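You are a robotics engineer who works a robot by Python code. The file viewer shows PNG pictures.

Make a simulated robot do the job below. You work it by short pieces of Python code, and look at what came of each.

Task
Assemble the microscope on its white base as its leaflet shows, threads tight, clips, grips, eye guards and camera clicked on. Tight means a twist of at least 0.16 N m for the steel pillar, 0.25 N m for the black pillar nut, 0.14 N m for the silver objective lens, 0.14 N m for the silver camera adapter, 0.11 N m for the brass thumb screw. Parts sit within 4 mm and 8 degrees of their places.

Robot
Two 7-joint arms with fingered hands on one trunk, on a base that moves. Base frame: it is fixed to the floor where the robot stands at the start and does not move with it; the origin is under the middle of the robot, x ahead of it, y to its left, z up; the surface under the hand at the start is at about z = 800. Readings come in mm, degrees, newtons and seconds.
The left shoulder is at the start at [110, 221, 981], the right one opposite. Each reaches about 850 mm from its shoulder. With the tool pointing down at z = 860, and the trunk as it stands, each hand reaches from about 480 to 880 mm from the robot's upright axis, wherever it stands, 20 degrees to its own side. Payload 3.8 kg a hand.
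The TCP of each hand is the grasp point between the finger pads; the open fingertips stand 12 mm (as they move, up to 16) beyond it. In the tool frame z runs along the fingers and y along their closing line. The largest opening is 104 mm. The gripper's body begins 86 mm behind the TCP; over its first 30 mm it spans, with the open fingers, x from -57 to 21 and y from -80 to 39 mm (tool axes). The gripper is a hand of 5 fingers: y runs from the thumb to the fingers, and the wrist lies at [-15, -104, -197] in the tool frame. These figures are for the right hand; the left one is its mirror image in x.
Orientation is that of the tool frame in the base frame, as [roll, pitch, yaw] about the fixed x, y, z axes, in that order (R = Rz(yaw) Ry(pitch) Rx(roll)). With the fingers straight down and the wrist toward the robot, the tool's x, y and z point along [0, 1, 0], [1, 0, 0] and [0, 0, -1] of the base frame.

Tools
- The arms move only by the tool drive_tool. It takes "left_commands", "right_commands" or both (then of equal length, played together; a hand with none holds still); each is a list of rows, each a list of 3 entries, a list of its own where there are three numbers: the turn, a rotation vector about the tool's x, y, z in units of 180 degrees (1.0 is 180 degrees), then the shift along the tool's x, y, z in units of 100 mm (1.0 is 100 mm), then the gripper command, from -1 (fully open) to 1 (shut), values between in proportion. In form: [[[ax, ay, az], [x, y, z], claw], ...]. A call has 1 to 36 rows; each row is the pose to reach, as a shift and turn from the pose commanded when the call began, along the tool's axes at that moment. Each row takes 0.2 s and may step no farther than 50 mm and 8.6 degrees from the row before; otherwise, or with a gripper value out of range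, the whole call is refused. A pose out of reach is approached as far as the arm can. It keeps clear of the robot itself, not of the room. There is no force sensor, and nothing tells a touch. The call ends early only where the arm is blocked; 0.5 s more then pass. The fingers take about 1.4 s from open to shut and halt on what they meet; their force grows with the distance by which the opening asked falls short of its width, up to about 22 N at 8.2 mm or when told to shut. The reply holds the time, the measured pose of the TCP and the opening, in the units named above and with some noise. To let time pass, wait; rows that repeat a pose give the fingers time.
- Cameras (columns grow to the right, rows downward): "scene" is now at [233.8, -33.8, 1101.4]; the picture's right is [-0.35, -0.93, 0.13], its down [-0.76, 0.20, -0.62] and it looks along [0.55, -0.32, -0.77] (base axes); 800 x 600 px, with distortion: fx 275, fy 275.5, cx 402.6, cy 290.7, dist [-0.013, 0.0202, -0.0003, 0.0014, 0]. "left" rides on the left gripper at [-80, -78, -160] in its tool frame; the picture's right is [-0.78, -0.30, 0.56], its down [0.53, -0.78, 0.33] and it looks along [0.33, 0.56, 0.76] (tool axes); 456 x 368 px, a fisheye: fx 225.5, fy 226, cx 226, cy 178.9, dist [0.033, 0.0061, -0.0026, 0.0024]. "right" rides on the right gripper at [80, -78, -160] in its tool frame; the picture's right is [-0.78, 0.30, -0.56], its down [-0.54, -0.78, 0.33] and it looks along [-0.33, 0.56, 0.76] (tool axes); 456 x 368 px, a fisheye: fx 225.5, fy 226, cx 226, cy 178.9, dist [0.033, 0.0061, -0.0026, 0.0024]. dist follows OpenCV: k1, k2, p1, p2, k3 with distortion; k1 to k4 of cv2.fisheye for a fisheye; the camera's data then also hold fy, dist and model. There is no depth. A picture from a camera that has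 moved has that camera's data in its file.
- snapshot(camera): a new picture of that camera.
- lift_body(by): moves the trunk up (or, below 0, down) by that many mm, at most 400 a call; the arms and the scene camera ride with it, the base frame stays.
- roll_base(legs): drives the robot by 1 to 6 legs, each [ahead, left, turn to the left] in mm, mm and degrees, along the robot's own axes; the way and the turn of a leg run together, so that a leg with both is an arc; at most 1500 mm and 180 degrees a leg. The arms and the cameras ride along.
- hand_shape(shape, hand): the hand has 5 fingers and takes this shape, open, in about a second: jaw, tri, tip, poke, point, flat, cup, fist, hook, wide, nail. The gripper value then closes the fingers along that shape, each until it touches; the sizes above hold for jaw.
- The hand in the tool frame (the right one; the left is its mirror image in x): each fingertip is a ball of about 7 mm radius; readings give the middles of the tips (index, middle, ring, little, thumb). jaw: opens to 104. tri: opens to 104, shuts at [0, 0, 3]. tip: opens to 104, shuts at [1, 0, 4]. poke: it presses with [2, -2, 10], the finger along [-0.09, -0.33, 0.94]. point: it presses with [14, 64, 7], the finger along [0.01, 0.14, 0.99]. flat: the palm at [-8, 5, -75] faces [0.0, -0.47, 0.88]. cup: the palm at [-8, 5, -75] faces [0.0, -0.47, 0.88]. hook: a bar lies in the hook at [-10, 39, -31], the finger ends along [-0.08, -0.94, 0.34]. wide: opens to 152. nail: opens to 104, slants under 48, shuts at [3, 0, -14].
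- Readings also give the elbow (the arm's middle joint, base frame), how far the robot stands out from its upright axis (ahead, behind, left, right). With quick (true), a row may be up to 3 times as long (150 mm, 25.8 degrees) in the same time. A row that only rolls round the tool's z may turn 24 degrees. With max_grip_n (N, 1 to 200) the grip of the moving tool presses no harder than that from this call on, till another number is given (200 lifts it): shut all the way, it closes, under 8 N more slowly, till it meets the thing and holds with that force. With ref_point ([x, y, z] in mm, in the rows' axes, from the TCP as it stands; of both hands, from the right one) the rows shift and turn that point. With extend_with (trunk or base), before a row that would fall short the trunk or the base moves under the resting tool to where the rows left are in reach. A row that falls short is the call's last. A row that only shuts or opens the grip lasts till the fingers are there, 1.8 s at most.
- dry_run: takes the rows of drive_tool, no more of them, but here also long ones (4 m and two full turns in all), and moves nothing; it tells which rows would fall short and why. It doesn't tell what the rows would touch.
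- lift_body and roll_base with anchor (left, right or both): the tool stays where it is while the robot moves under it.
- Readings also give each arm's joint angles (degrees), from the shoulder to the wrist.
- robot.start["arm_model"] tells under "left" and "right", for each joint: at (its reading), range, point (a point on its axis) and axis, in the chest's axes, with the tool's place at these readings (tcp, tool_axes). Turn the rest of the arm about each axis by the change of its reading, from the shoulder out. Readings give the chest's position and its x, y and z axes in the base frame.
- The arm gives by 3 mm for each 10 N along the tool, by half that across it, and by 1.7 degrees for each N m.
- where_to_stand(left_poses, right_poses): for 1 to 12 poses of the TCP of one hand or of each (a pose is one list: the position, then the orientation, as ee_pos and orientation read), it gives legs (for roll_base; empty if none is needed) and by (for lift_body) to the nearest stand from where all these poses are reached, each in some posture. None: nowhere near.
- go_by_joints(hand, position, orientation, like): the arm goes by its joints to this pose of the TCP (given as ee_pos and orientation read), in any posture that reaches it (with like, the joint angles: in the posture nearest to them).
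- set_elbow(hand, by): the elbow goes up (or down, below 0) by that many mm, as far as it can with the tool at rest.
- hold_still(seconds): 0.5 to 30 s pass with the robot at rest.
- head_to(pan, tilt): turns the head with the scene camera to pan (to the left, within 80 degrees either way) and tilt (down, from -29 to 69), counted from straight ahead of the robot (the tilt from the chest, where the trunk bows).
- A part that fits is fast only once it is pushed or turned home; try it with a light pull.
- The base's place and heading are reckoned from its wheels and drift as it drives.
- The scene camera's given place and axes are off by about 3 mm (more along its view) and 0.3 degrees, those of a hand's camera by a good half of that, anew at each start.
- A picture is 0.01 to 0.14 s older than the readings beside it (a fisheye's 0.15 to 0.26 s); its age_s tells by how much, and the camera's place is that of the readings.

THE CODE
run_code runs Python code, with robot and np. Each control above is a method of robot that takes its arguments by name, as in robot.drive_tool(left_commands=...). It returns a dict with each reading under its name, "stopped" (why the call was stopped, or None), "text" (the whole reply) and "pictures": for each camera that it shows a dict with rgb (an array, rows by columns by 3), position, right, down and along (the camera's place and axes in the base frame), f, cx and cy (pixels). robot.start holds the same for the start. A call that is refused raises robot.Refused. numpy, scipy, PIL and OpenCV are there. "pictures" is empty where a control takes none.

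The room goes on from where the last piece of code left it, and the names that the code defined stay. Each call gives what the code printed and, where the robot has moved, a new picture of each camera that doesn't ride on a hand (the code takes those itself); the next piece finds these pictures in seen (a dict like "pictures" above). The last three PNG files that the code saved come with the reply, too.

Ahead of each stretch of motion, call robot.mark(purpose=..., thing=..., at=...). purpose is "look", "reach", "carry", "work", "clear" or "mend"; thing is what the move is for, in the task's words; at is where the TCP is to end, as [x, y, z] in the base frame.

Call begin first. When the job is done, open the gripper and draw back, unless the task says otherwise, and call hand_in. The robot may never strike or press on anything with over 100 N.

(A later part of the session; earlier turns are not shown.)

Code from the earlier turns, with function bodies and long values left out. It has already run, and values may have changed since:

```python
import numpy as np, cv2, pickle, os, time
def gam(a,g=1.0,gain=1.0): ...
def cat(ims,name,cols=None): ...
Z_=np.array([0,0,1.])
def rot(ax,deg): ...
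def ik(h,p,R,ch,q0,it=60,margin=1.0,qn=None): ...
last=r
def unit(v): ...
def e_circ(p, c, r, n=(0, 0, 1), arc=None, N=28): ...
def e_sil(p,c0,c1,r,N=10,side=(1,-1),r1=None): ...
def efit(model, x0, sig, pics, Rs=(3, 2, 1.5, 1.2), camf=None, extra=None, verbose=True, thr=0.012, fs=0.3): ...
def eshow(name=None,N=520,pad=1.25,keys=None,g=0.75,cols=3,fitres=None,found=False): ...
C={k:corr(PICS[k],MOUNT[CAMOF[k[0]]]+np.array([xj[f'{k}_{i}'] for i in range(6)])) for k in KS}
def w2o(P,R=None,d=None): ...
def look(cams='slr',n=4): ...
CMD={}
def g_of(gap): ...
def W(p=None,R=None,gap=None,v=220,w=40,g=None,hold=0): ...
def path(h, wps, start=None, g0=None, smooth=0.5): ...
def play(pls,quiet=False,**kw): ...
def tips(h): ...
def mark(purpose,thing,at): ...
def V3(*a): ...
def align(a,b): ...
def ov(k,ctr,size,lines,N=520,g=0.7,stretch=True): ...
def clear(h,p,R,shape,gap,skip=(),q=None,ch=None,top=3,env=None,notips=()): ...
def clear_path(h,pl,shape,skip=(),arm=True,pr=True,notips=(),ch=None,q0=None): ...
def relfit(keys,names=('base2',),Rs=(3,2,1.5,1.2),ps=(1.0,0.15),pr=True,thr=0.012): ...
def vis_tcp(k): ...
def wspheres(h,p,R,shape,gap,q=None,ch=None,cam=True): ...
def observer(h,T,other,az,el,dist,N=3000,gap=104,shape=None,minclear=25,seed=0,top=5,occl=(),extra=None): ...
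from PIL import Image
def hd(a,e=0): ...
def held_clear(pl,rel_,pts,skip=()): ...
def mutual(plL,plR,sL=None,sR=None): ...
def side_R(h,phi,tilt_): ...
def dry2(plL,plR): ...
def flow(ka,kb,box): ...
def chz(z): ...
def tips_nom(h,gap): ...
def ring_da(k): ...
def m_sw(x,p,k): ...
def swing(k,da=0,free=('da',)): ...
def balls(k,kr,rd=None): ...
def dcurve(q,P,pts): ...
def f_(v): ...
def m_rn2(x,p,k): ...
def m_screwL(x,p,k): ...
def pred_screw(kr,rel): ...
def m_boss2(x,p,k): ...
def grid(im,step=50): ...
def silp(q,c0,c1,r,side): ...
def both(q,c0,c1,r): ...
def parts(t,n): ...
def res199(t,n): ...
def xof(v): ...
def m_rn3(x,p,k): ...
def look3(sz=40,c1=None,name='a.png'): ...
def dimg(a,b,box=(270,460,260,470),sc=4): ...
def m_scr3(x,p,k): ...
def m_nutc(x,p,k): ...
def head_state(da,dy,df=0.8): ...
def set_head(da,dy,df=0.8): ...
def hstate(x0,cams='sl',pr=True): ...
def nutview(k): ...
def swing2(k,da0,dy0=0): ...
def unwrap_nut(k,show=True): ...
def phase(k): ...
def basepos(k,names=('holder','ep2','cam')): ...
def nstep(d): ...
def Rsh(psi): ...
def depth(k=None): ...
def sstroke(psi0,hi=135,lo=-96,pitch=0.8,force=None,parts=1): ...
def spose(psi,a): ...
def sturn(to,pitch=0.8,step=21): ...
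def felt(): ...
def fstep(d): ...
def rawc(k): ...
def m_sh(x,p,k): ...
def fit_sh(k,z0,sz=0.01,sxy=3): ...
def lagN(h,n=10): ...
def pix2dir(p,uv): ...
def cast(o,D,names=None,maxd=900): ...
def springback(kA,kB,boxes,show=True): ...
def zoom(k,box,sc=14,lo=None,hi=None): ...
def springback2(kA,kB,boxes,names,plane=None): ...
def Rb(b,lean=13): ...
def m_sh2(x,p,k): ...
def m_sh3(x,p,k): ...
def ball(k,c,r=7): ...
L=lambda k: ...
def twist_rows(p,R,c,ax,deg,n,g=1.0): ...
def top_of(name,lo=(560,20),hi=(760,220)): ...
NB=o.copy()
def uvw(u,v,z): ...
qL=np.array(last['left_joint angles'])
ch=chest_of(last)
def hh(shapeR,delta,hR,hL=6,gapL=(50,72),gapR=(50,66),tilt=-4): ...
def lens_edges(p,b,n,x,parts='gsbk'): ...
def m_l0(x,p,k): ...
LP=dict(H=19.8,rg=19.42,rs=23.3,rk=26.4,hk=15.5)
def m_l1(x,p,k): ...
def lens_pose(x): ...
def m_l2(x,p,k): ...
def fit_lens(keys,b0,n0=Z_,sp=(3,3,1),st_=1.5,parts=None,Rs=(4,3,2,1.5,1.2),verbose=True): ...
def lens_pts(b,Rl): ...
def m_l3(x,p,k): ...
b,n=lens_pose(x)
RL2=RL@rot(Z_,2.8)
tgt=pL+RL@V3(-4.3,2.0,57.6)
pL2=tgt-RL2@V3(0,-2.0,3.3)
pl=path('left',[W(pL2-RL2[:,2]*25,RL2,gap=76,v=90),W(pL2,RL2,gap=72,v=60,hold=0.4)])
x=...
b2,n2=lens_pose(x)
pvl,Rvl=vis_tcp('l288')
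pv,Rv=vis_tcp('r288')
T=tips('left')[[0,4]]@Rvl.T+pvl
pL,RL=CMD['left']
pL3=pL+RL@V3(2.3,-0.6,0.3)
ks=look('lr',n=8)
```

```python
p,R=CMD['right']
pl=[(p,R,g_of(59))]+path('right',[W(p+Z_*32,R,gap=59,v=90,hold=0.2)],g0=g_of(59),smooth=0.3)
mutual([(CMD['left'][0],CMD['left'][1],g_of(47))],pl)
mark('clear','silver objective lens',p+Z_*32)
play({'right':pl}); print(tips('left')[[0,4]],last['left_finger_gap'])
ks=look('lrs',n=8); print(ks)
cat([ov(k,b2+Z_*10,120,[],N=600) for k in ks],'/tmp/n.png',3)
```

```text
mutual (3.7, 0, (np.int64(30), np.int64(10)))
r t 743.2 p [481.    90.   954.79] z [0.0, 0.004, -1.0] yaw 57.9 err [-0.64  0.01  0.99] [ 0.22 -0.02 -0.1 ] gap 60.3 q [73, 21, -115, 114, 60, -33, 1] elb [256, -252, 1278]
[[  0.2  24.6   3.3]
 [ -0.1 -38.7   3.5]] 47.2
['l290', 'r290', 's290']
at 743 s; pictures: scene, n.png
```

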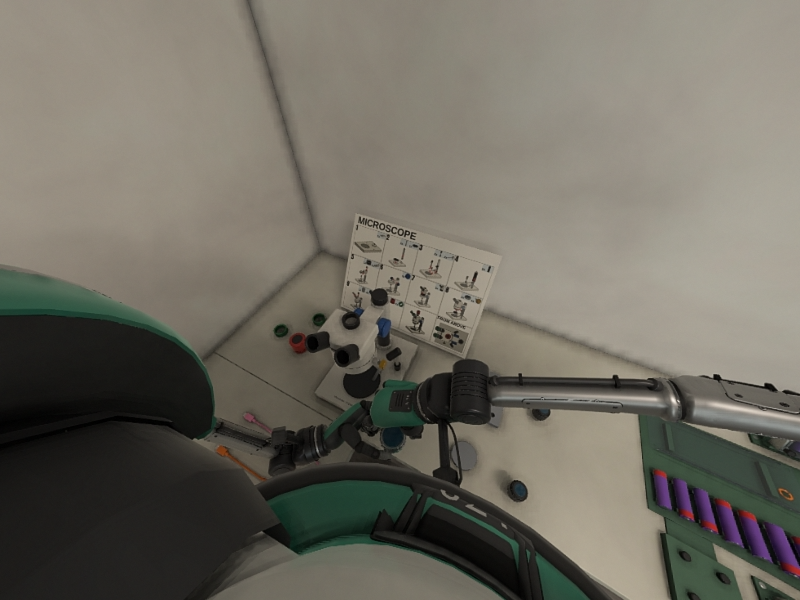

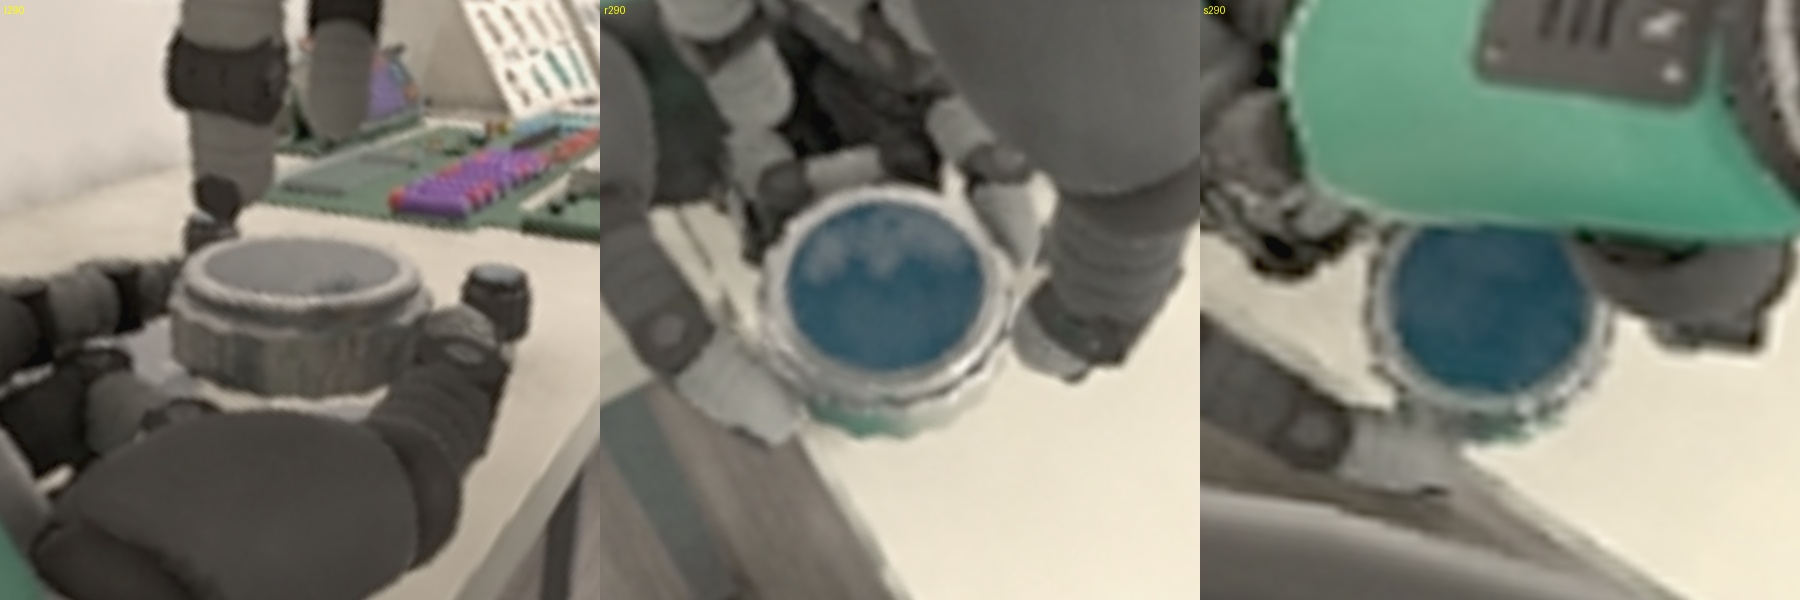

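```python
relfit(['l290'],names=('base2','lampL','lampR','sleeve','ep2','holder'),ps=(2,0.2))
def m_l4(x,p,k):
    b,n=lens_pose(x)
    if k[0]=='r':
        b=b+V3(x['ox'],x['oy'],x['oz']); return [e_circ(p,b+n*x['H'],x['rg'],n,N=40),e_circ(p,b,26.0,n,arc=(-30,40),N=20)]
    return [e_circ(p,b,26.0,n,arc=x.get('ab',(-45,35)),N=36),e_sil(p,b+n*3,b+n*13,26.2,N=5,side=(-1,)),e_circ(p,b+n*(x['H']-0.5),x['rs'],n,arc=(100,200),N=24),e_circ(p,b+n*x['H'],x['rg'],n,arc=(-80,80),N=30)]
x=efit(m_l4,dict(F=(b2+V3(-1.5,1.5,0),n2),dx=0,dy=0,dz=0,a=0,b=0,ox=0,oy=0,oz=0,H=19.8,rg=19.42,rs=23),dict(dx=3,dy=3,dz=3,a=3,b=3,ox=1.2,oy=1.2,oz=1.2,H=0.7,rs=0.5),{k:C[k] for k in ks[:2]},Rs=(3,2,1.5,1.2))
b3,n3=lens_pose(x); pvl,Rvl=vis_tcp('l290')
relL=(Rvl.T@(b3-pvl),Rvl.T@n3); print(b3,n3,'in left',relL)
eshow('/tmp/a.png',pad=1.6,N=700)
```

```text
l290 [-0.61  1.12 -1.8  -0.09  0.05 -0.08] n 185 / 379 med 0.19
dx=1.86±0.20 dy=1.04±0.88 dz=-0.55±0.40 a=-1.07±0.32 b=-0.23±0.29 ox=-1.62±0.36 oy=-0.10±0.87 oz=2.29±0.52 H=17.73±0.16 rs=22.89±0.46
   {'l290': (48, 50, 0.16), 'r290': (50, 50, 0.15)}
[479.91  92.1  906.64] [-0.02  0.01  1.  ] in left (array([ 6.55, -4.26,  1.01]), array([-1.  ,  0.02,  0.07]))
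at 743 s; pictures: a.png
```

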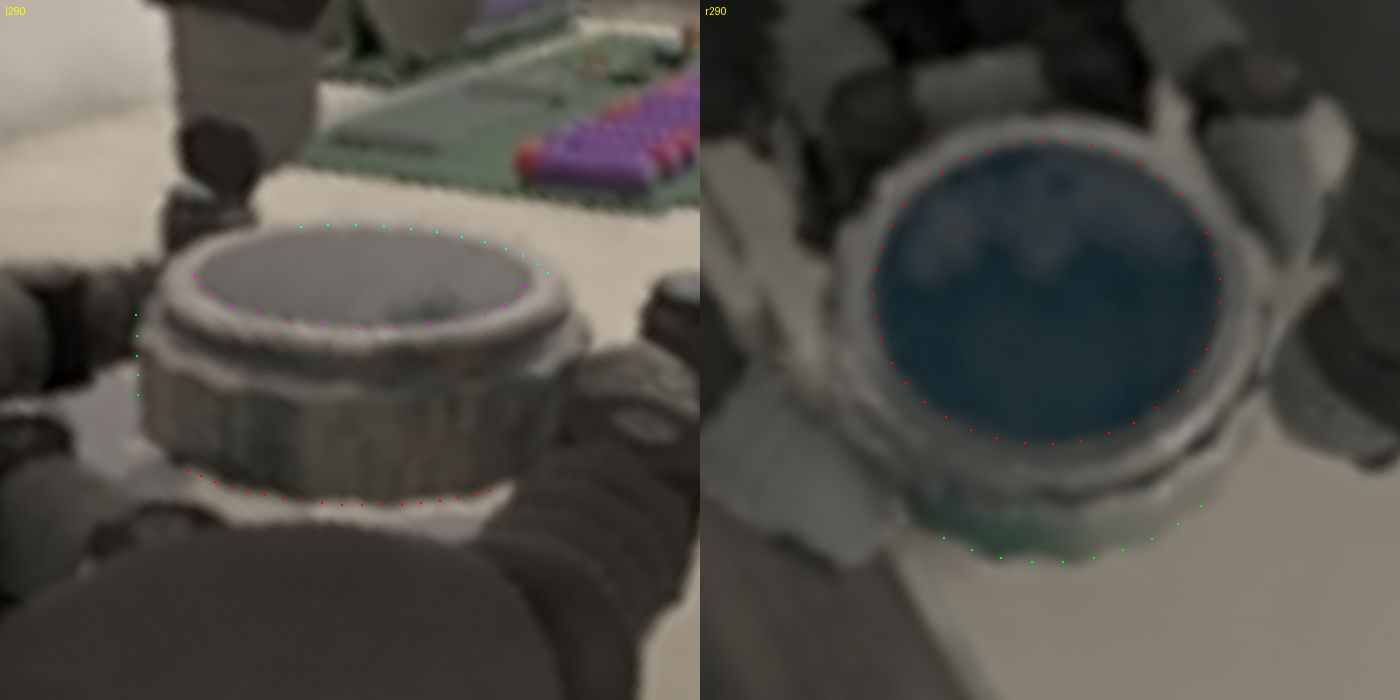

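```python
LP.update(H=17.7,hk=13.0,rg=19.7)
relL=(V3(7.0,-4.5,2.5),unit(V3(-1,0.02,0.07)))
def poseL(b,al,rel=None):
    rel=rel or relL
    R=side_R('left',al-180,-4); R=align(R@rel[1],Z_)@R
    return b-R@rel[0],R
for al in (15,25,35,45,60,90,120,130,140):
    o_=[]
    for zb in (908,917):
        p,R=poseL(V3(NB[0],NB[1],zb),al)
        q,e=ik('left',*w2o(p,R),ch,qL,it=80,margin=3)
        o_.append((clear('left',p,R,'tip',48,q=q,top=2,notips=('head',)),clear('left',p,R,'tip',66,q=q,top=2,notips=('head',))))
    print(al,q.round(),round(e,1),o_[0],o_[1][1])
```

```text
15 [ 36.  34. -99.  22.  14. 103. 125.] 6.9 ([(-19.2, 'lampL', 'palm'), (6.1, 'cam', 'wrist')], [(-19.2, 'lampL', 'palm'), (6.1, 'cam', 'wrist')]) [(-16.6, 'lampL', 'palm'), (2.1, 'head', 'thumb')]
25 [ 33.  41. -95.  34.  19.  93. 122.] 0.0 ([(-11.6, 'lampL', 'middle'), (9.2, 'head', 'index')], [(-11.6, 'lampL', 'middle'), (10.7, 'head', 'thumb')]) [(-10.1, 'lampL', 'ring'), (2.1, 'head', 'thumb')]
35 [ 29.  49. -93.  48.  26.  84. 116.] 0.1 ([(-0.4, 'lampL', 'middle'), (9.2, 'head', 'index')], [(-0.4, 'lampL', 'middle'), (10.7, 'head', 'thumb')]) [(-1.7, 'lampL', 'ring'), (2.1, 'head', 'thumb')]
45 [ 25.  54. -91.  58.  35.  77. 108.] 0.0 ([(9.2, 'head', 'index'), (9.7, 'lampL', 'middle')], [(9.7, 'lampL', 'middle'), (10.7, 'head', 'thumb')]) [(2.1, 'head', 'thumb'), (8.2, 'lampL', 'ring')]
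60 [ 18.  58. -89.  70.  51.  72.  95.] 0.0 ([(9.2, 'head', 'index'), (18.4, 'lampL', 'index')], [(10.7, 'head', 'thumb'), (15.8, 'lampL', 'index')]) [(2.1, 'head', 'thumb'), (18.1, 'arm', 'index')]
90 [  7.  56. -83.  84.  82.  76.  66.] 0.0 ([(9.2, 'head', 'index'), (26.4, 'arm', 'index')], [(10.7, 'head', 'thumb'), (22.2, 'lampL', 'tipI')]) [(2.1, 'head', 'thumb'), (18.1, 'arm', 'index')]
120 [  1.  44. -77.  88. 102.  93.  46.] 0.0 ([(9.2, 'head', 'index'), (26.4, 'arm', 'index')], [(10.7, 'head', 'thumb'), (26.9, 'arm', 'index')]) [(2.1, 'head', 'thumb'), (18.1, 'arm', 'index')]
130 [  0.  39. -74.  87. 106. 100.  42.] 0.0 ([(9.2, 'head', 'index'), (26.5, 'arm', 'index')], [(10.7, 'head', 'thumb'), (27.0, 'arm', 'index')]) [(2.1, 'head', 'thumb'), (18.1, 'arm', 'index')]
140 [  0.  33. -71.  84. 110. 106.  39.] 0.0 ([(9.2, 'head', 'index'), (26.5, 'arm', 'index')], [(10.7, 'head', 'thumb'), (27.0, 'arm', 'index')]) [(2.1, 'head', 'thumb'), (18.1, 'arm', 'index')]
at 743 s; pictures: none, as the robot has not moved
```

```python
Ssw=np.vstack([wspheres('left',*poseL(V3(NB[0],NB[1],915),al),'tip',60,q=ik('left',*w2o(*poseL(V3(NB[0],NB[1],915),al)),ch,qL,it=80,margin=3)[0])[(0 if al==47 else 22):] for al in (47,90,115,136)])
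T=NB+V3(0,0,-4)+hd(200)*30
res=observer('right',T,Ssw,(185,235),(-2,12),(150,260),N=5000,gap=60,minclear=25,top=8,occl=('lampR','arm'))
```

```text
0 4.44 [584. -37. 845.] z [ 0.36 -0.5  -0.78] y [ 0.78  0.63 -0.04] uv [333.  56.] az el d [197.  -1. 216.] (29.8, 'base', 'tipI')
1 4.55 [571. -35. 869.] z [ 0.33 -0.68 -0.66] y [ 0.85  0.52 -0.11] uv [333.  67.] az el d [189.  -2. 214.] (42.2, 'tscrew', 'palm')
2 4.55 [562. -29. 842.] z [ 0.28 -0.46 -0.84] y [ 0.84  0.54 -0.01] uv [321.  50.] az el d [193.   2. 221.] (31.6, 'desk', 'tipI')
3 4.61 [579.  -5. 847.] z [ 0.37  0.03 -0.93] y [0.57 0.78 0.25] uv [282.  90.] az el d [211.   6. 250.] (26.7, 'base', 'tipI')
4 4.62 [539.  20. 845.] z [ 0.29 -0.13 -0.95] y [0.74 0.66 0.14] uv [304. 101.] az el d [194.   8. 253.] (27.5, 'base', 'tipI')
5 4.63 [585.  33. 858.] z [ 0.43  0.42 -0.8 ] y [0.56 0.58 0.6 ] uv [242. 122.] az el d [211.   2. 250.] (26.5, 'desk', 'tipT')
6 4.64 [630. -28. 919.] z [ 0.73 -0.34 -0.59] y [0.68 0.37 0.63] uv [164.  61.] az el d [193.  -2. 175.] (29.9, 'tscrew', 'index')
7 4.68 [594. -13. 871.] z [ 0.63 -0.32 -0.7 ] y [0.49 0.87 0.04] uv [301. 112.] az el d [205.  -1. 248.] (30.3, 'lampR', 'tipI')
at 743 s; pictures: none, as the robot has not moved
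```

```python
pO,RO=res[2][1],res[2][2]
p,R=CMD['right']; pL,RL=CMD['left']
pvl,Rvl=vis_tcp('l290'); eL=pvl-pL; print('left vis err',eL)
pT,RT=poseL(V3(NB[0],NB[1],907.5),47); pT=pT-V3(-1.3,1.5,0)
via=poseL(uvw(92,-5,902),47)[0]; via2=poseL(uvw(25,0,902),47)[0]
plL=path('left',[W(via,RT,v=130),W(via2,RT,v=100),W(pT,RT,v=50,hold=0.4)])
plR=path('right',[W(p+V3(22,-50,0),R,v=120),W(pO,RO,v=110,w=30,hold=0.4)])
gl=[(a,b,g_of(48)) for a,b,c in plL]
clear_path('left',gl,'tip'); clear_path('right',plR,'tip'); mutual(gl,plR); dry2(plL,plR)
Rl_=align(Z_,relL[1])
def lens_pts(b,Rl):
    t=np.radians(np.arange(0,360,15)); c=np.stack([np.cos(t),np.sin(t),0*t],1)
    return np.vstack([c*26.5,c*26.5+[0,0,13],c*23.3+[0,0,17.7]])@Rl.T+b
held_clear(plL,(relL[0],Rl_),lens_pts)
```

```text
left vis err [-1.81  2.02 -0.49]
left clear [(9.7, 'head', 'tipI', 14), (9.7, 'lampL', 'middle', 14), (23.5, 'base', 'palm', 8), (27.2, 'arm', 'index', 13), (28.7, 'plate', 'little', 9)] ik 0.1 rows 17
right clear [(31.6, 'desk', 'tipI', 11), (39.0, 'base', 'tipI', 11), (47.6, 'tscrew', 'middle', 7), (49.8, 'holder', 'tipT', 11), (49.9, 'lampR', 'index', 11)] ik 0.0 rows 14
mutual (26.6, 2, (np.int64(10), np.int64(10)))
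dry2: every row is in reach
held [(7.9, 'head', 14), (30.1, 'arm', 16), (38.6, 'tboss', 14), (41.0, 'lampL', 14)]
at 743 s; pictures: scene
```

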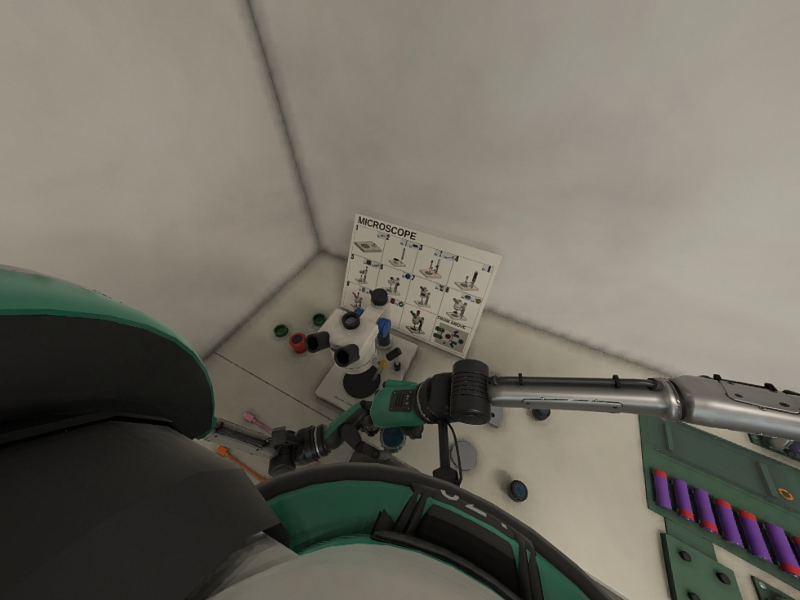

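```python
mark('carry','silver objective lens',pT+Z_*10)
play({'left':plL,'right':plR}); print(tips('left')[[0,4]])
ks=look('lrs',n=10); print(ks)
cat([Image.fromarray(gam(C[k]['rgb'],0.7)).resize((912,736),Image.BICUBIC) for k in ks[:2]],'/tmp/o.png')
cat([ov(k,NB-Z_*6,120,[],N=800) for k in ks[:2]],'/tmp/p.png',2)
```

```text
l t 746.6 p [663.99 112.87 913.59] z [-0.681, -0.729, 0.074] yaw -43.0 err [-0.76 -1.86 -0.81] [-0.16  0.21  0.04] gap 47.2 q [25, 52, -93, 56, 39, 78, 107] elb [624, 407, 1187]
r t 746.6 p [559.54 -28.19 843.69] z [0.279, -0.456, -0.845] yaw 32.6 err [-2.4   1.11  1.2 ] [ 0.02  0.15 -0.02] gap 60.3 q [42, 22, -102, 94, -10, -45, 29] elb [195, -195, 1162]
[[  0.2  24.6   3.3]
 [  1.2 -38.    2.7]]
['l291', 'r291', 's291']
at 747 s; pictures: scene, o.png, p.png
```

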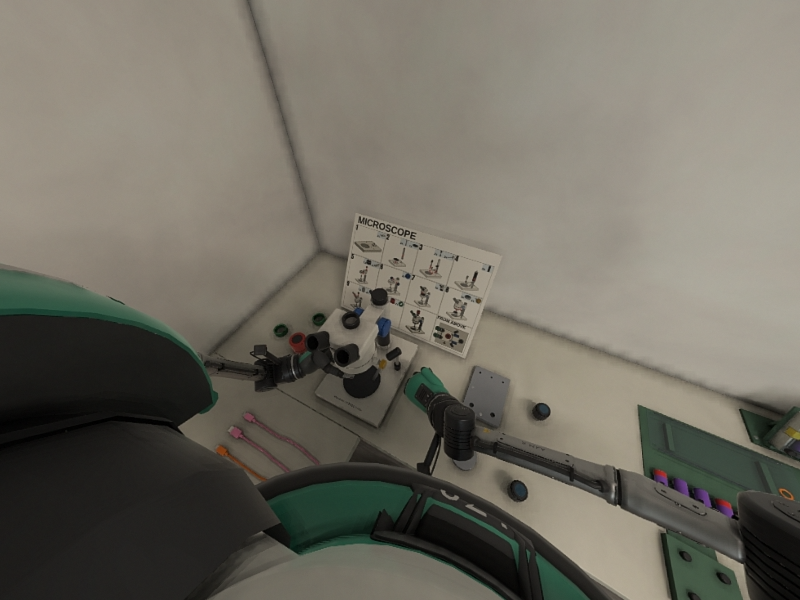

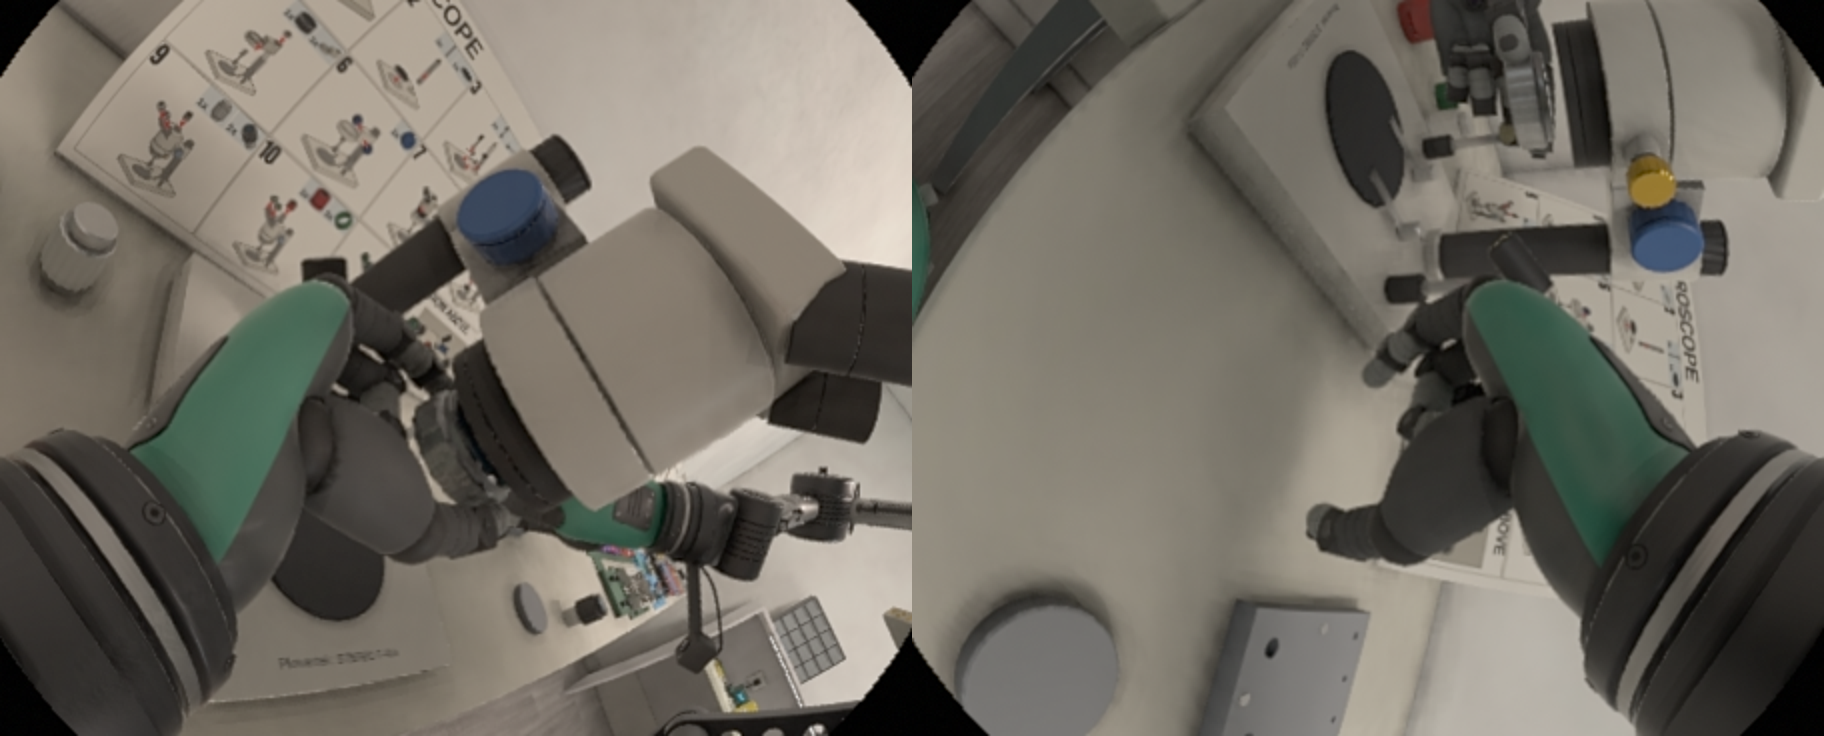

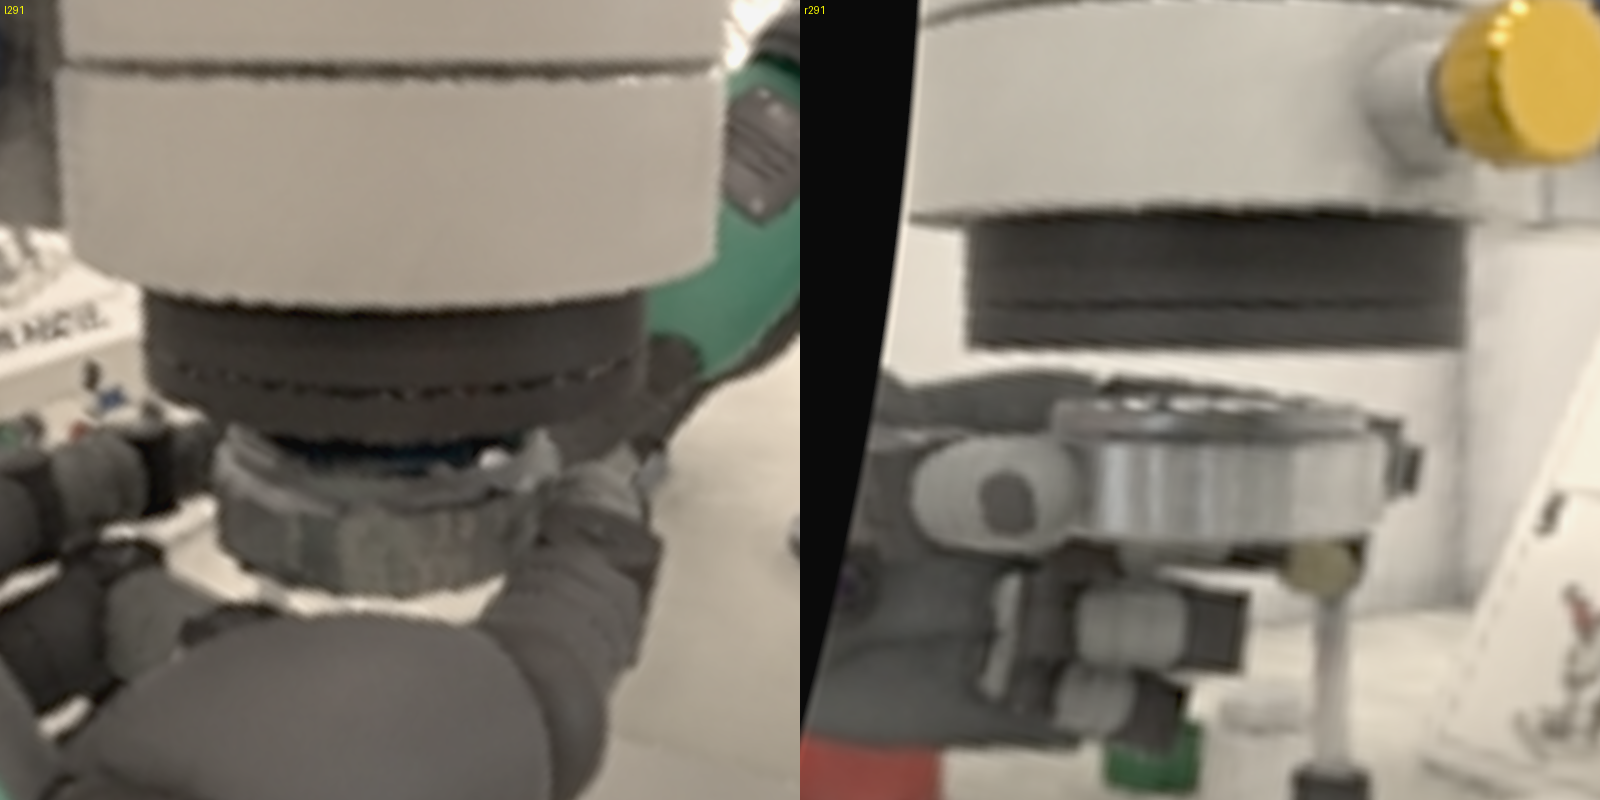

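```python
relfit(['l291'],names=('base2','sleeve'),ps=(2,0.2)); relfit(['r291'],names=('base2','sleeve','lampR','holder'),ps=(2,0.2))
def m_nl(x,p,k):
    c=k[0]; o=NB+V3(x['x'+c],x['y'+c],x['z'+c])
    n=unit(V3(np.radians(x['a']),np.radians(x['b']),1)); top=o+V3(x['dx'],x['dy'],x['dz']); b=top-n*17.7
    E=[]
    if c=='r':
        E+=[e_sil(p,o+Z_*2,o+Z_*16,x['rn'],N=7),e_circ(p,o,x['rn'],Z_,arc=(-80,80),N=40)]
        E+=[e_circ(p,b,26.0,n,arc=x.get('rb',(-35,70)),N=30),e_sil(p,b+n*1.5,b+n*x.get('rsk',7),x['rk'],N=5,side=(1,))]
        if x.get('rtop',1): E+=[e_sil(p,b+n*14,b+n*16.7,x['rs'],N=3),e_circ(p,top,x['rs']-1,n,arc=(110,250),N=24)]
    else:
        E+=[e_sil(p,o+Z_*2,o+Z_*12,x['rn'],N=5,side=(-1,)),e_sil(p,o+Z_*22,o+Z_*41,47.1,N=7),e_circ(p,o+Z_*19.3,47.1,Z_,arc=(-70,70),N=40)]
        E+=[e_circ(p,b,26.0,n,arc=x.get('lb',(-70,30)),N=36),e_sil(p,b+n*1.5,b+n*x.get('lsk',8),x['rk'],N=5,side=(-1,))]
        if x.get('ltop',1): E+=[e_sil(p,b+n*14,b+n*16.7,x['rs'],N=3)]
    return E
x0=dict(xl=0,yl=0,zl=0,xr=0,yr=0,zr=0,dx=-1,dy=1,dz=-8,a=0,b=0,rn=38,rk=26.3,rs=23.3)
sg=dict(xl=1.5,yl=1.5,zl=1.5,xr=1.5,yr=1.5,zr=1.5,dx=3,dy=3,dz=3,a=3,b=3,rn=0.3,rk=0.3,rs=0.4)
xn=efit(m_nl,x0,sg,{k:C[k] for k in ks[:2]},Rs=(2.5,2,1.5,1.2))
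eshow('/tmp/a.png',pad=1.2,N=850)
```

```text
l291 [-0.49 -0.02  0.26 -0.24  0.16 -0.02] n 60 / 140 med 0.17
r291 [-1.48 -0.49  1.03  0.14  0.04  0.06] n 145 / 263 med 0.17
xl=0.38±0.11 yl=-0.89±0.24 zl=-1.10±0.09 xr=-1.30±0.79 yr=-1.98±0.21 zr=0.50±0.07 dx=-0.15±0.17 dy=1.04±0.16 dz=-8.49±0.10 a=0.43±0.26 b=-0.21±0.28 rn=37.56±0.12 rk=26.36±0.17 rs=23.69±0.12
   {'l291': (65, 68, 0.22), 'r291': (70, 72, 0.08)}
at 747 s; pictures: a.png
```

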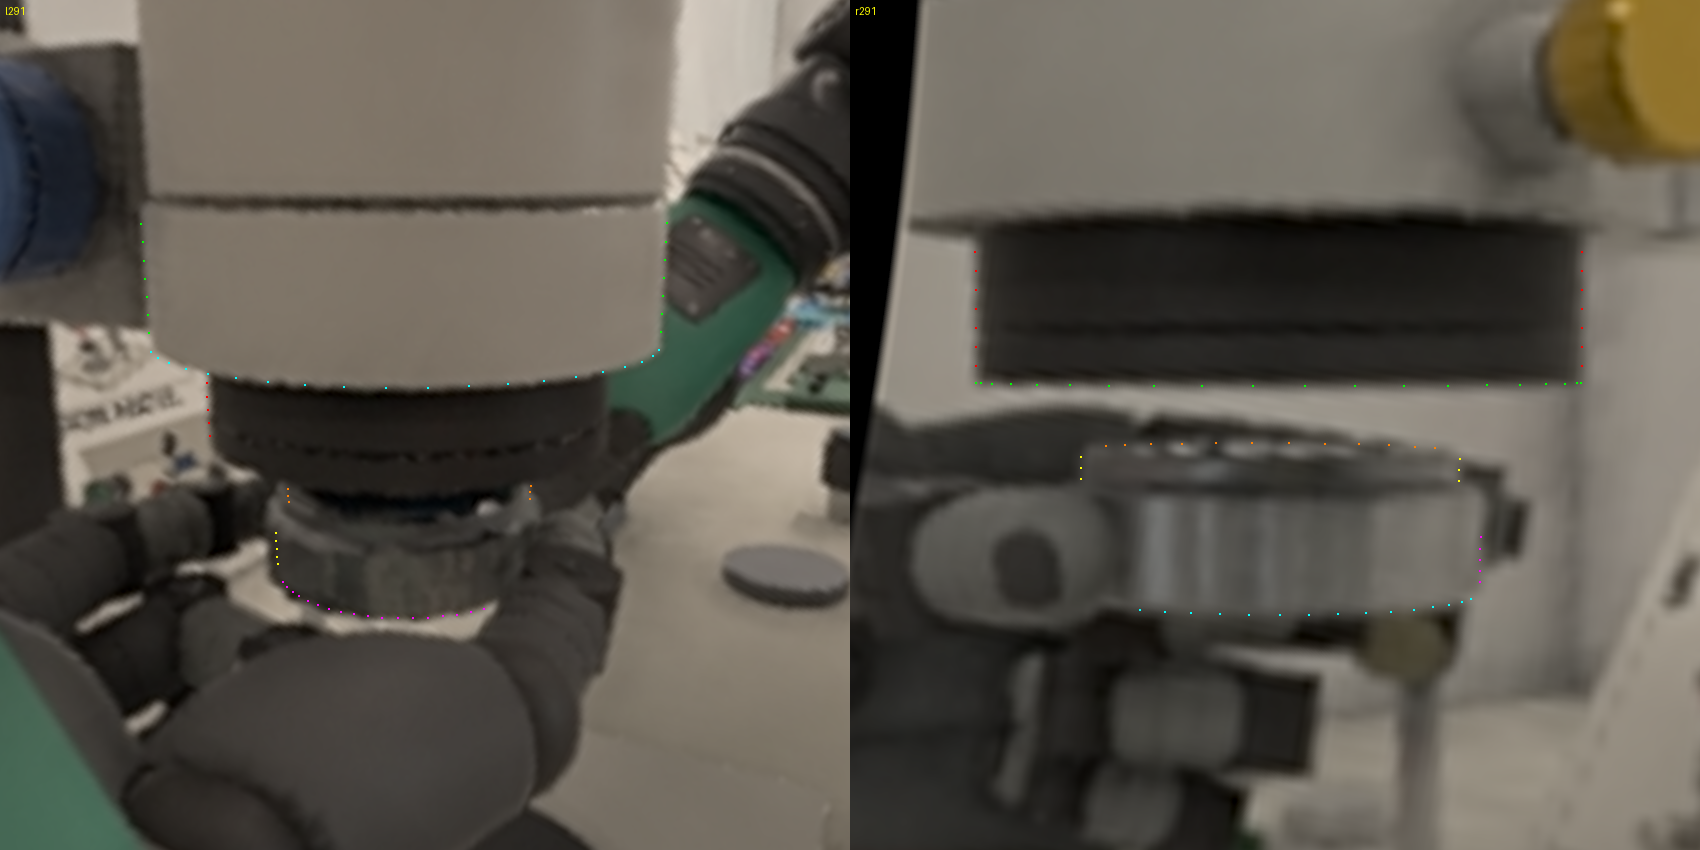

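```python
pL,RL=CMD['left']
p2=pL+V3(0.1,-1.1,7.0)
play({'left':path('left',[W(p2,RL,v=25,hold=0.4)],smooth=0.3)}); print(tips('left')[[0,4]])
ks=look('lr',n=10); print(ks)
def nl_fit(ks,x0,show=True,**kw):
    x=dict(x0,**kw)
    s=dict(xl=1.5,yl=1.5,zl=1.5,xr=1.5,yr=1.5,zr=1.5,dx=2,dy=2,dz=2,a=1.5,b=1.5)
    x=efit(m_nl,x,s,{k:C[k] for k in ks},Rs=(2.5,2,1.5,1.2))
    if show: eshow('/tmp/a.png',pad=1.15,N=850)
    return x
xn=nl_fit(ks,dict(xn,xl=0,yl=0,zl=0,xr=0,yr=0,zr=0),dx=0,dy=0,dz=-1.5,ltop=0)
```

```text
l t 747.7 p [665.99 112.68 921.99] z [-0.681, -0.729, 0.074] yaw -43.0 err [ 1.14 -0.95  0.59] [-0.16  0.21  0.04] gap 47.2 q [25, 54, -93, 59, 39, 77, 107] elb [631, 414, 1194]
[[  0.2  24.6   3.3]
 [  1.2 -38.    2.7]]
['l292', 'r292']
xl=1.06±0.10 yl=-1.50±0.23 zl=0.08±0.10 xr=-1.56±0.54 yr=-2.86±0.16 zr=1.04±0.14 dx=1.45±0.21 dy=1.13±0.33 dz=-0.77±0.14 a=1.66±0.28 b=-0.50±0.36
   {'l292': (62, 62, 0.15), 'r292': (58, 72, 0.2)}
at 748 s; pictures: scene, a.png
```

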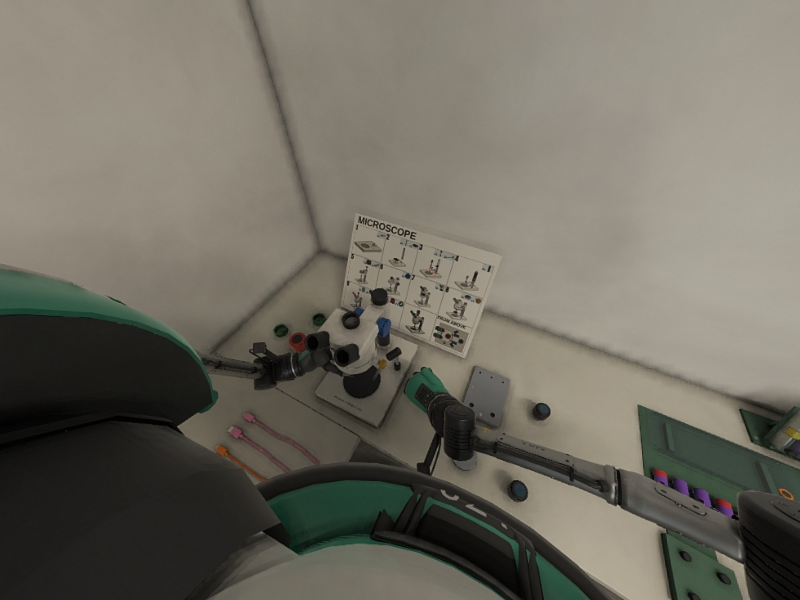

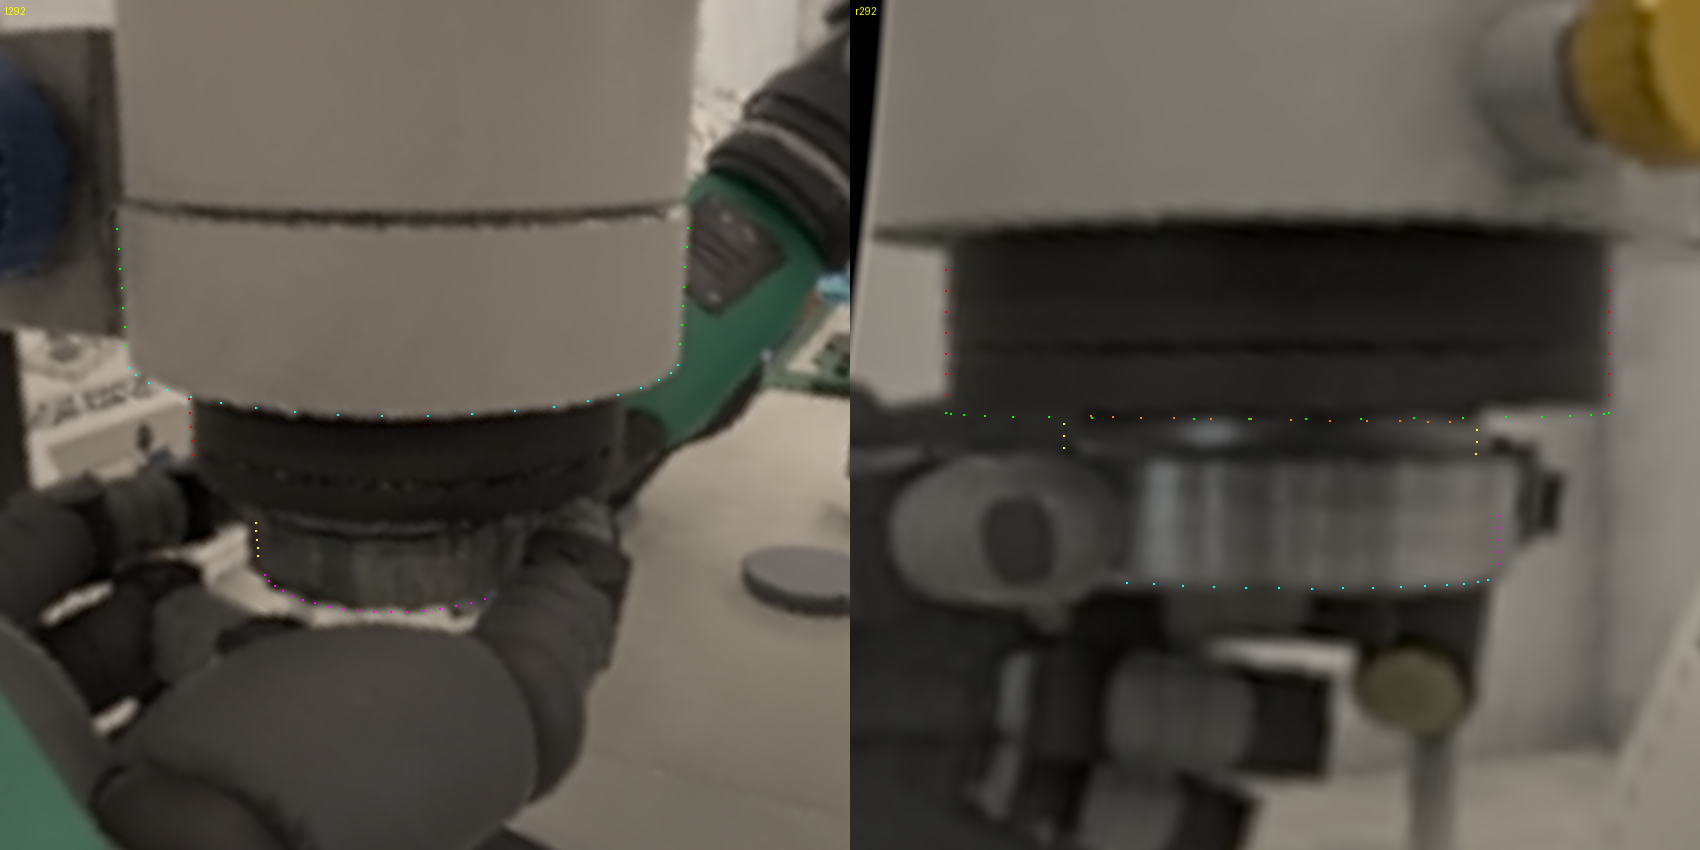

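```python
pL,RL=CMD['left']
p2=pL+V3(-1.6,-1.3,-0.3)
play({'left':[(p2,RL,1.0)]*3}); print(tips('left')[[0,4]])
ks=look('lr',n=10); print(ks)
def nl_fit(ks,x0,show=True,st_=0.3,**kw):
    x=dict(x0,**kw)
    s=dict(xl=1.5,yl=1.5,zl=1.5,xr=1.5,yr=1.5,zr=1.5,dx=2,dy=2,dz=2,a=st_,b=st_)
    x=efit(m_nl,x,s,{k:C[k] for k in ks},Rs=(2.5,2,1.5,1.2))
    if show: eshow('/tmp/a.png',pad=1.15,N=850)
    return x
xn=nl_fit(ks,xn,dx=0,dy=0,dz=-0.8,a=0.4,b=-0.2,ltop=0,rtop=0)
```

```text
l t 748.4 p [662.69 111.76 921.19] z [-0.681, -0.729, 0.074] yaw -43.0 err [-0.55 -0.57  0.09] [-0.16  0.21  0.04] gap 47.2 q [25, 54, -93, 59, 39, 76, 106] elb [630, 414, 1194]
[[  0.2  24.6   3.3]
 [  1.2 -38.    2.7]]
['l293', 'r293']
xl=-0.77±0.10 yl=-1.85±0.23 zl=-0.08±0.09 xr=-1.79±0.53 yr=-2.78±0.16 zr=1.81±0.09 dx=1.21±0.14 dy=-1.01±0.19 dz=-2.02±0.11 a=0.46±0.23 b=-0.38±0.22
   {'l293': (62, 62, 0.15), 'r293': (50, 54, 0.13)}
at 748 s; pictures: scene, a.png
```

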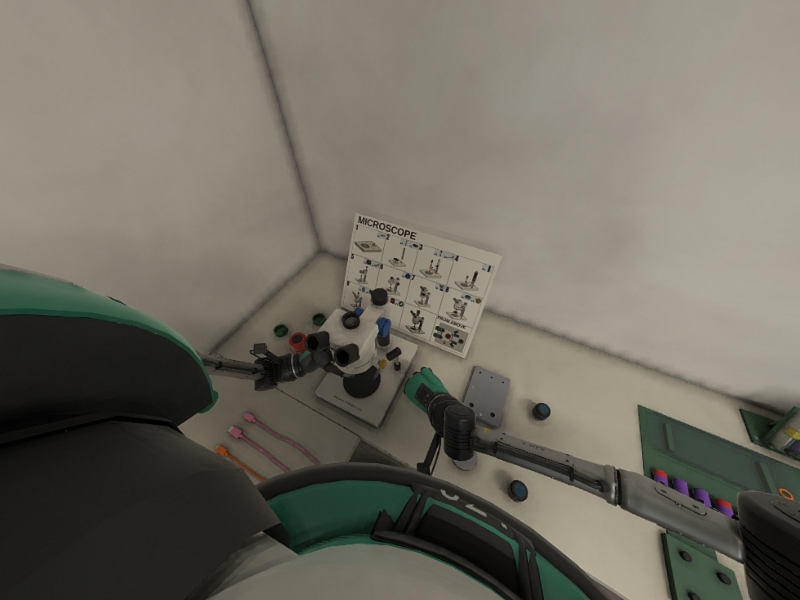

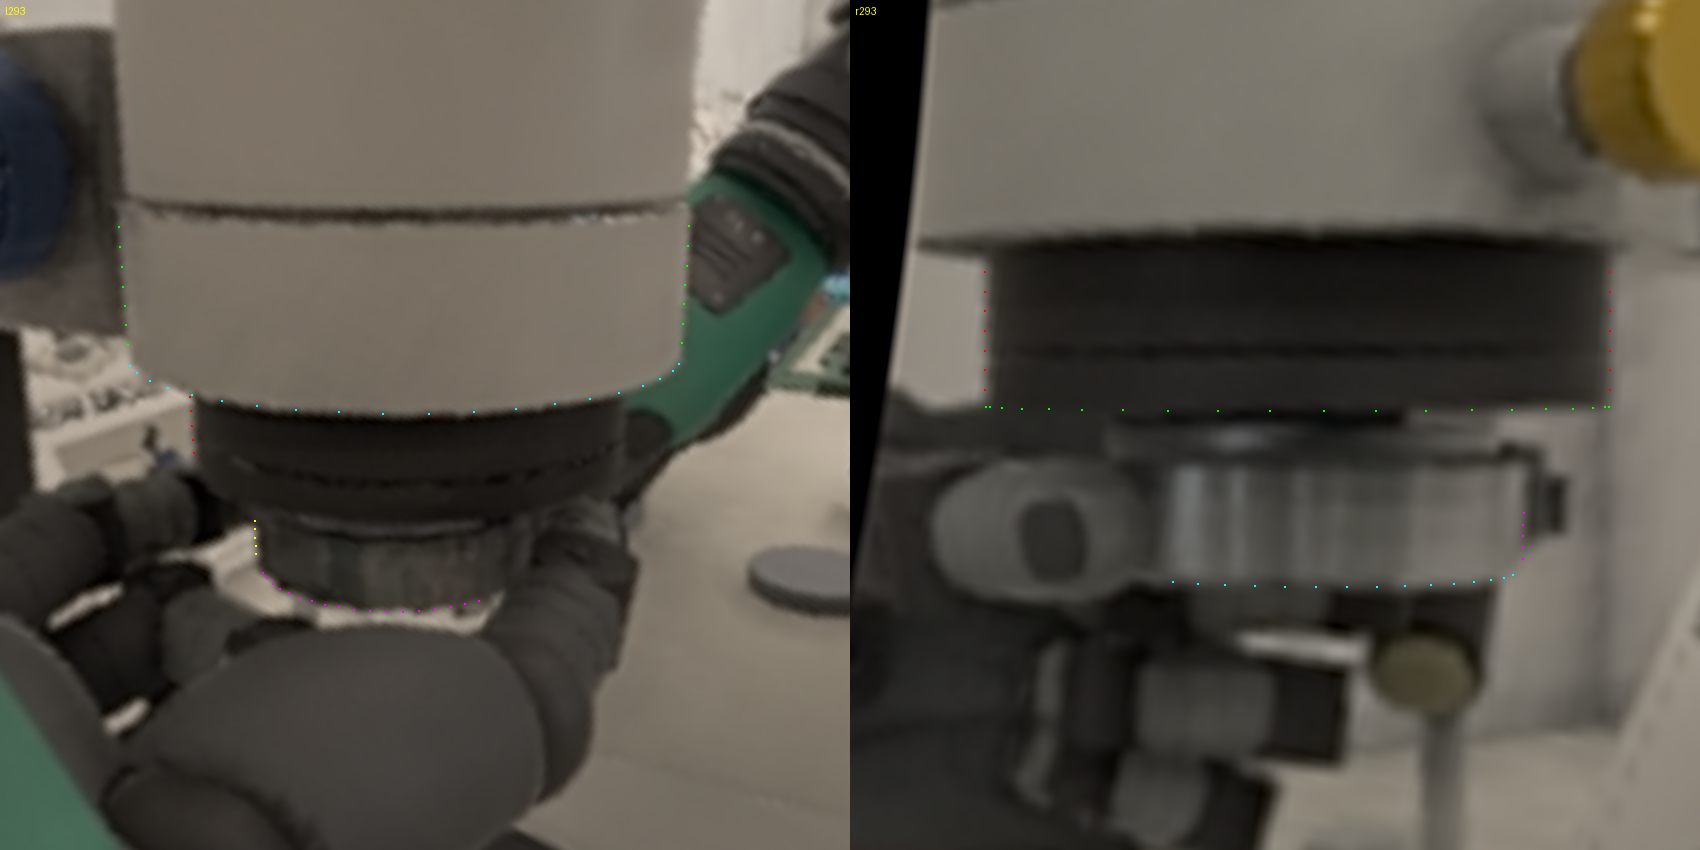

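```python
print(flow('l290','l291',(212,205,232,245)),flow('l291','l293',(208,205,226,245)))
def m_nl2(x,p,k):
    kl=x['kl']; pv1,Rv1=vis_tcp(kl)
    o=NB+V3(x['xl'],x['yl'],x['zl'])
    n=unit(V3(np.radians(x['a']),np.radians(x['b']),1)); top=o+V3(x['dx'],x['dy'],x['dz']); b=top-n*17.7
    if k=='l290':
        pv0,Rv0=vis_tcp('l290'); b=pv0+Rv0@(Rv1.T@(b-pv1)); n=Rv0@(Rv1.T@n)
        return [e_circ(p,b,26.0,n,arc=(-45,35),N=36),e_circ(p,b+n*17.2,23.2,n,arc=(100,200),N=24),e_circ(p,b+n*17.7,19.7,n,arc=(-90,90),N=40)]
    if k[0]=='l':
        return [e_sil(p,o+Z_*2,o+Z_*12,x['rn'],N=5,side=(-1,)),e_sil(p,o+Z_*22,o+Z_*41,47.1,N=7),e_circ(p,o+Z_*19.3,47.1,Z_,arc=(-70,70),N=40)]
    return m_nl(x,p,k)
def nl_fit2(ks,x0,show=True,st_=0.5,**kw):
    x=dict(x0,kl=ks[0],**kw)
    s=dict(xl=1.5,yl=1.5,zl=1.5,xr=1.5,yr=1.5,zr=1.5,dx=2,dy=2,dz=2,a=st_,b=st_)
    x=efit(m_nl2,x,s,{k:C[k] for k in list(ks)+['l290']},Rs=(2.5,2,1.5,1.2))
    if show: eshow('/tmp/a.png',pad=1.15,N=600)
    return x
xn=nl_fit2(ks,xn,dx=0,dy=-0.5,rtop=0)
```

```text
Traceback (most recent call last):
  File "code481", line 1, in <module>
    print(flow('l290','l291',(212,205,232,245)),flow('l291','l293',(208,205,226,245)))
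          ~~~~^^^^^^^^^^^^^^^^^^^^^^^^^^^^^^^^^
  File "code290", line 23, in flow
    cc,Wm=cv2.findTransformECC(a[y0:y1,x0:x1],b,Wm,cv2.MOTION_TRANSLATION,(3,100,1e-6),None,1); return (Wm[:,2]-(x0,y0)).round(2)
          ~~~~~~~~~~~~~~~~~~~~^^^^^^^^^^^^^^^^^^^^^^^^^^^^^^^^^^^^^^^^^^^^^^^^^^^^^^^^^^^^^^^^
cv2.error: OpenCV(4.12.0) /io/opencv/modules/video/src/ecc.cpp:574: error: (-7:Iterations do not converge) NaN encountered. in function 'findTransformECC'
at 748 s; pictures: none, as the robot has not moved
```

```python
def m_nl2(x,p,k):
    kl=x['kl']; pv1,Rv1=vis_tcp(kl)
    o=NB+V3(x['xl'],x['yl'],x['zl'])
    n=unit(V3(np.radians(x['a']),np.radians(x['b']),1)); top=o+V3(x['dx'],x['dy'],x['dz']); b=top-n*17.7
    if k=='l290':
        pv0,Rv0=vis_tcp('l290'); b=pv0+Rv0@(Rv1.T@(b-pv1)); n=Rv0@(Rv1.T@n)
        return [e_circ(p,b,26.0,n,arc=(-45,35),N=36),e_circ(p,b+n*17.2,23.2,n,arc=(100,200),N=24),e_circ(p,b+n*17.7,19.7,n,arc=(-90,90),N=40)]
    if k[0]=='l':
        return [e_sil(p,o+Z_*2,o+Z_*12,x['rn'],N=5,side=(-1,)),e_sil(p,o+Z_*22,o+Z_*41,47.1,N=7),e_circ(p,o+Z_*19.3,47.1,Z_,arc=(-70,70),N=40)]
    return m_nl(x,p,k)
def nl_fit2(ks,x0,show=True,st_=0.5,**kw):
    x=dict(x0,kl=ks[0],**kw)
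    s=dict(xl=1.5,yl=1.5,zl=1.5,xr=1.5,yr=1.5,zr=1.5,dx=2,dy=2,dz=2,a=st_,b=st_)
    x=efit(m_nl2,x,s,{k:C[k] for k in list(ks)+['l290']},Rs=(2.5,2,1.5,1.2))
    if show: eshow('/tmp/a.png',pad=1.15,N=600)
    return x
xn=nl_fit2(ks,xn,dx=0,dy=-0.5,rtop=0)
cat([zoom(k,(195,180,275,270),sc=7,lo=20,hi=130) for k in ('l290','l291','l293')],'/tmp/b.png',3)
```

```text
xl=-0.75±0.09 yl=-1.77±0.22 zl=-0.04±0.09 xr=-1.88±0.53 yr=-2.82±0.16 zr=1.80±0.08 dx=0.97±0.16 dy=-0.99±0.19 dz=-1.92±0.10 a=0.74±0.26 b=-0.56±0.19
   {'l293': (39, 39, 0.13), 'r293': (50, 54, 0.15), 'l290': (48, 50, 0.16)}
at 748 s; pictures: a.png, b.png
```

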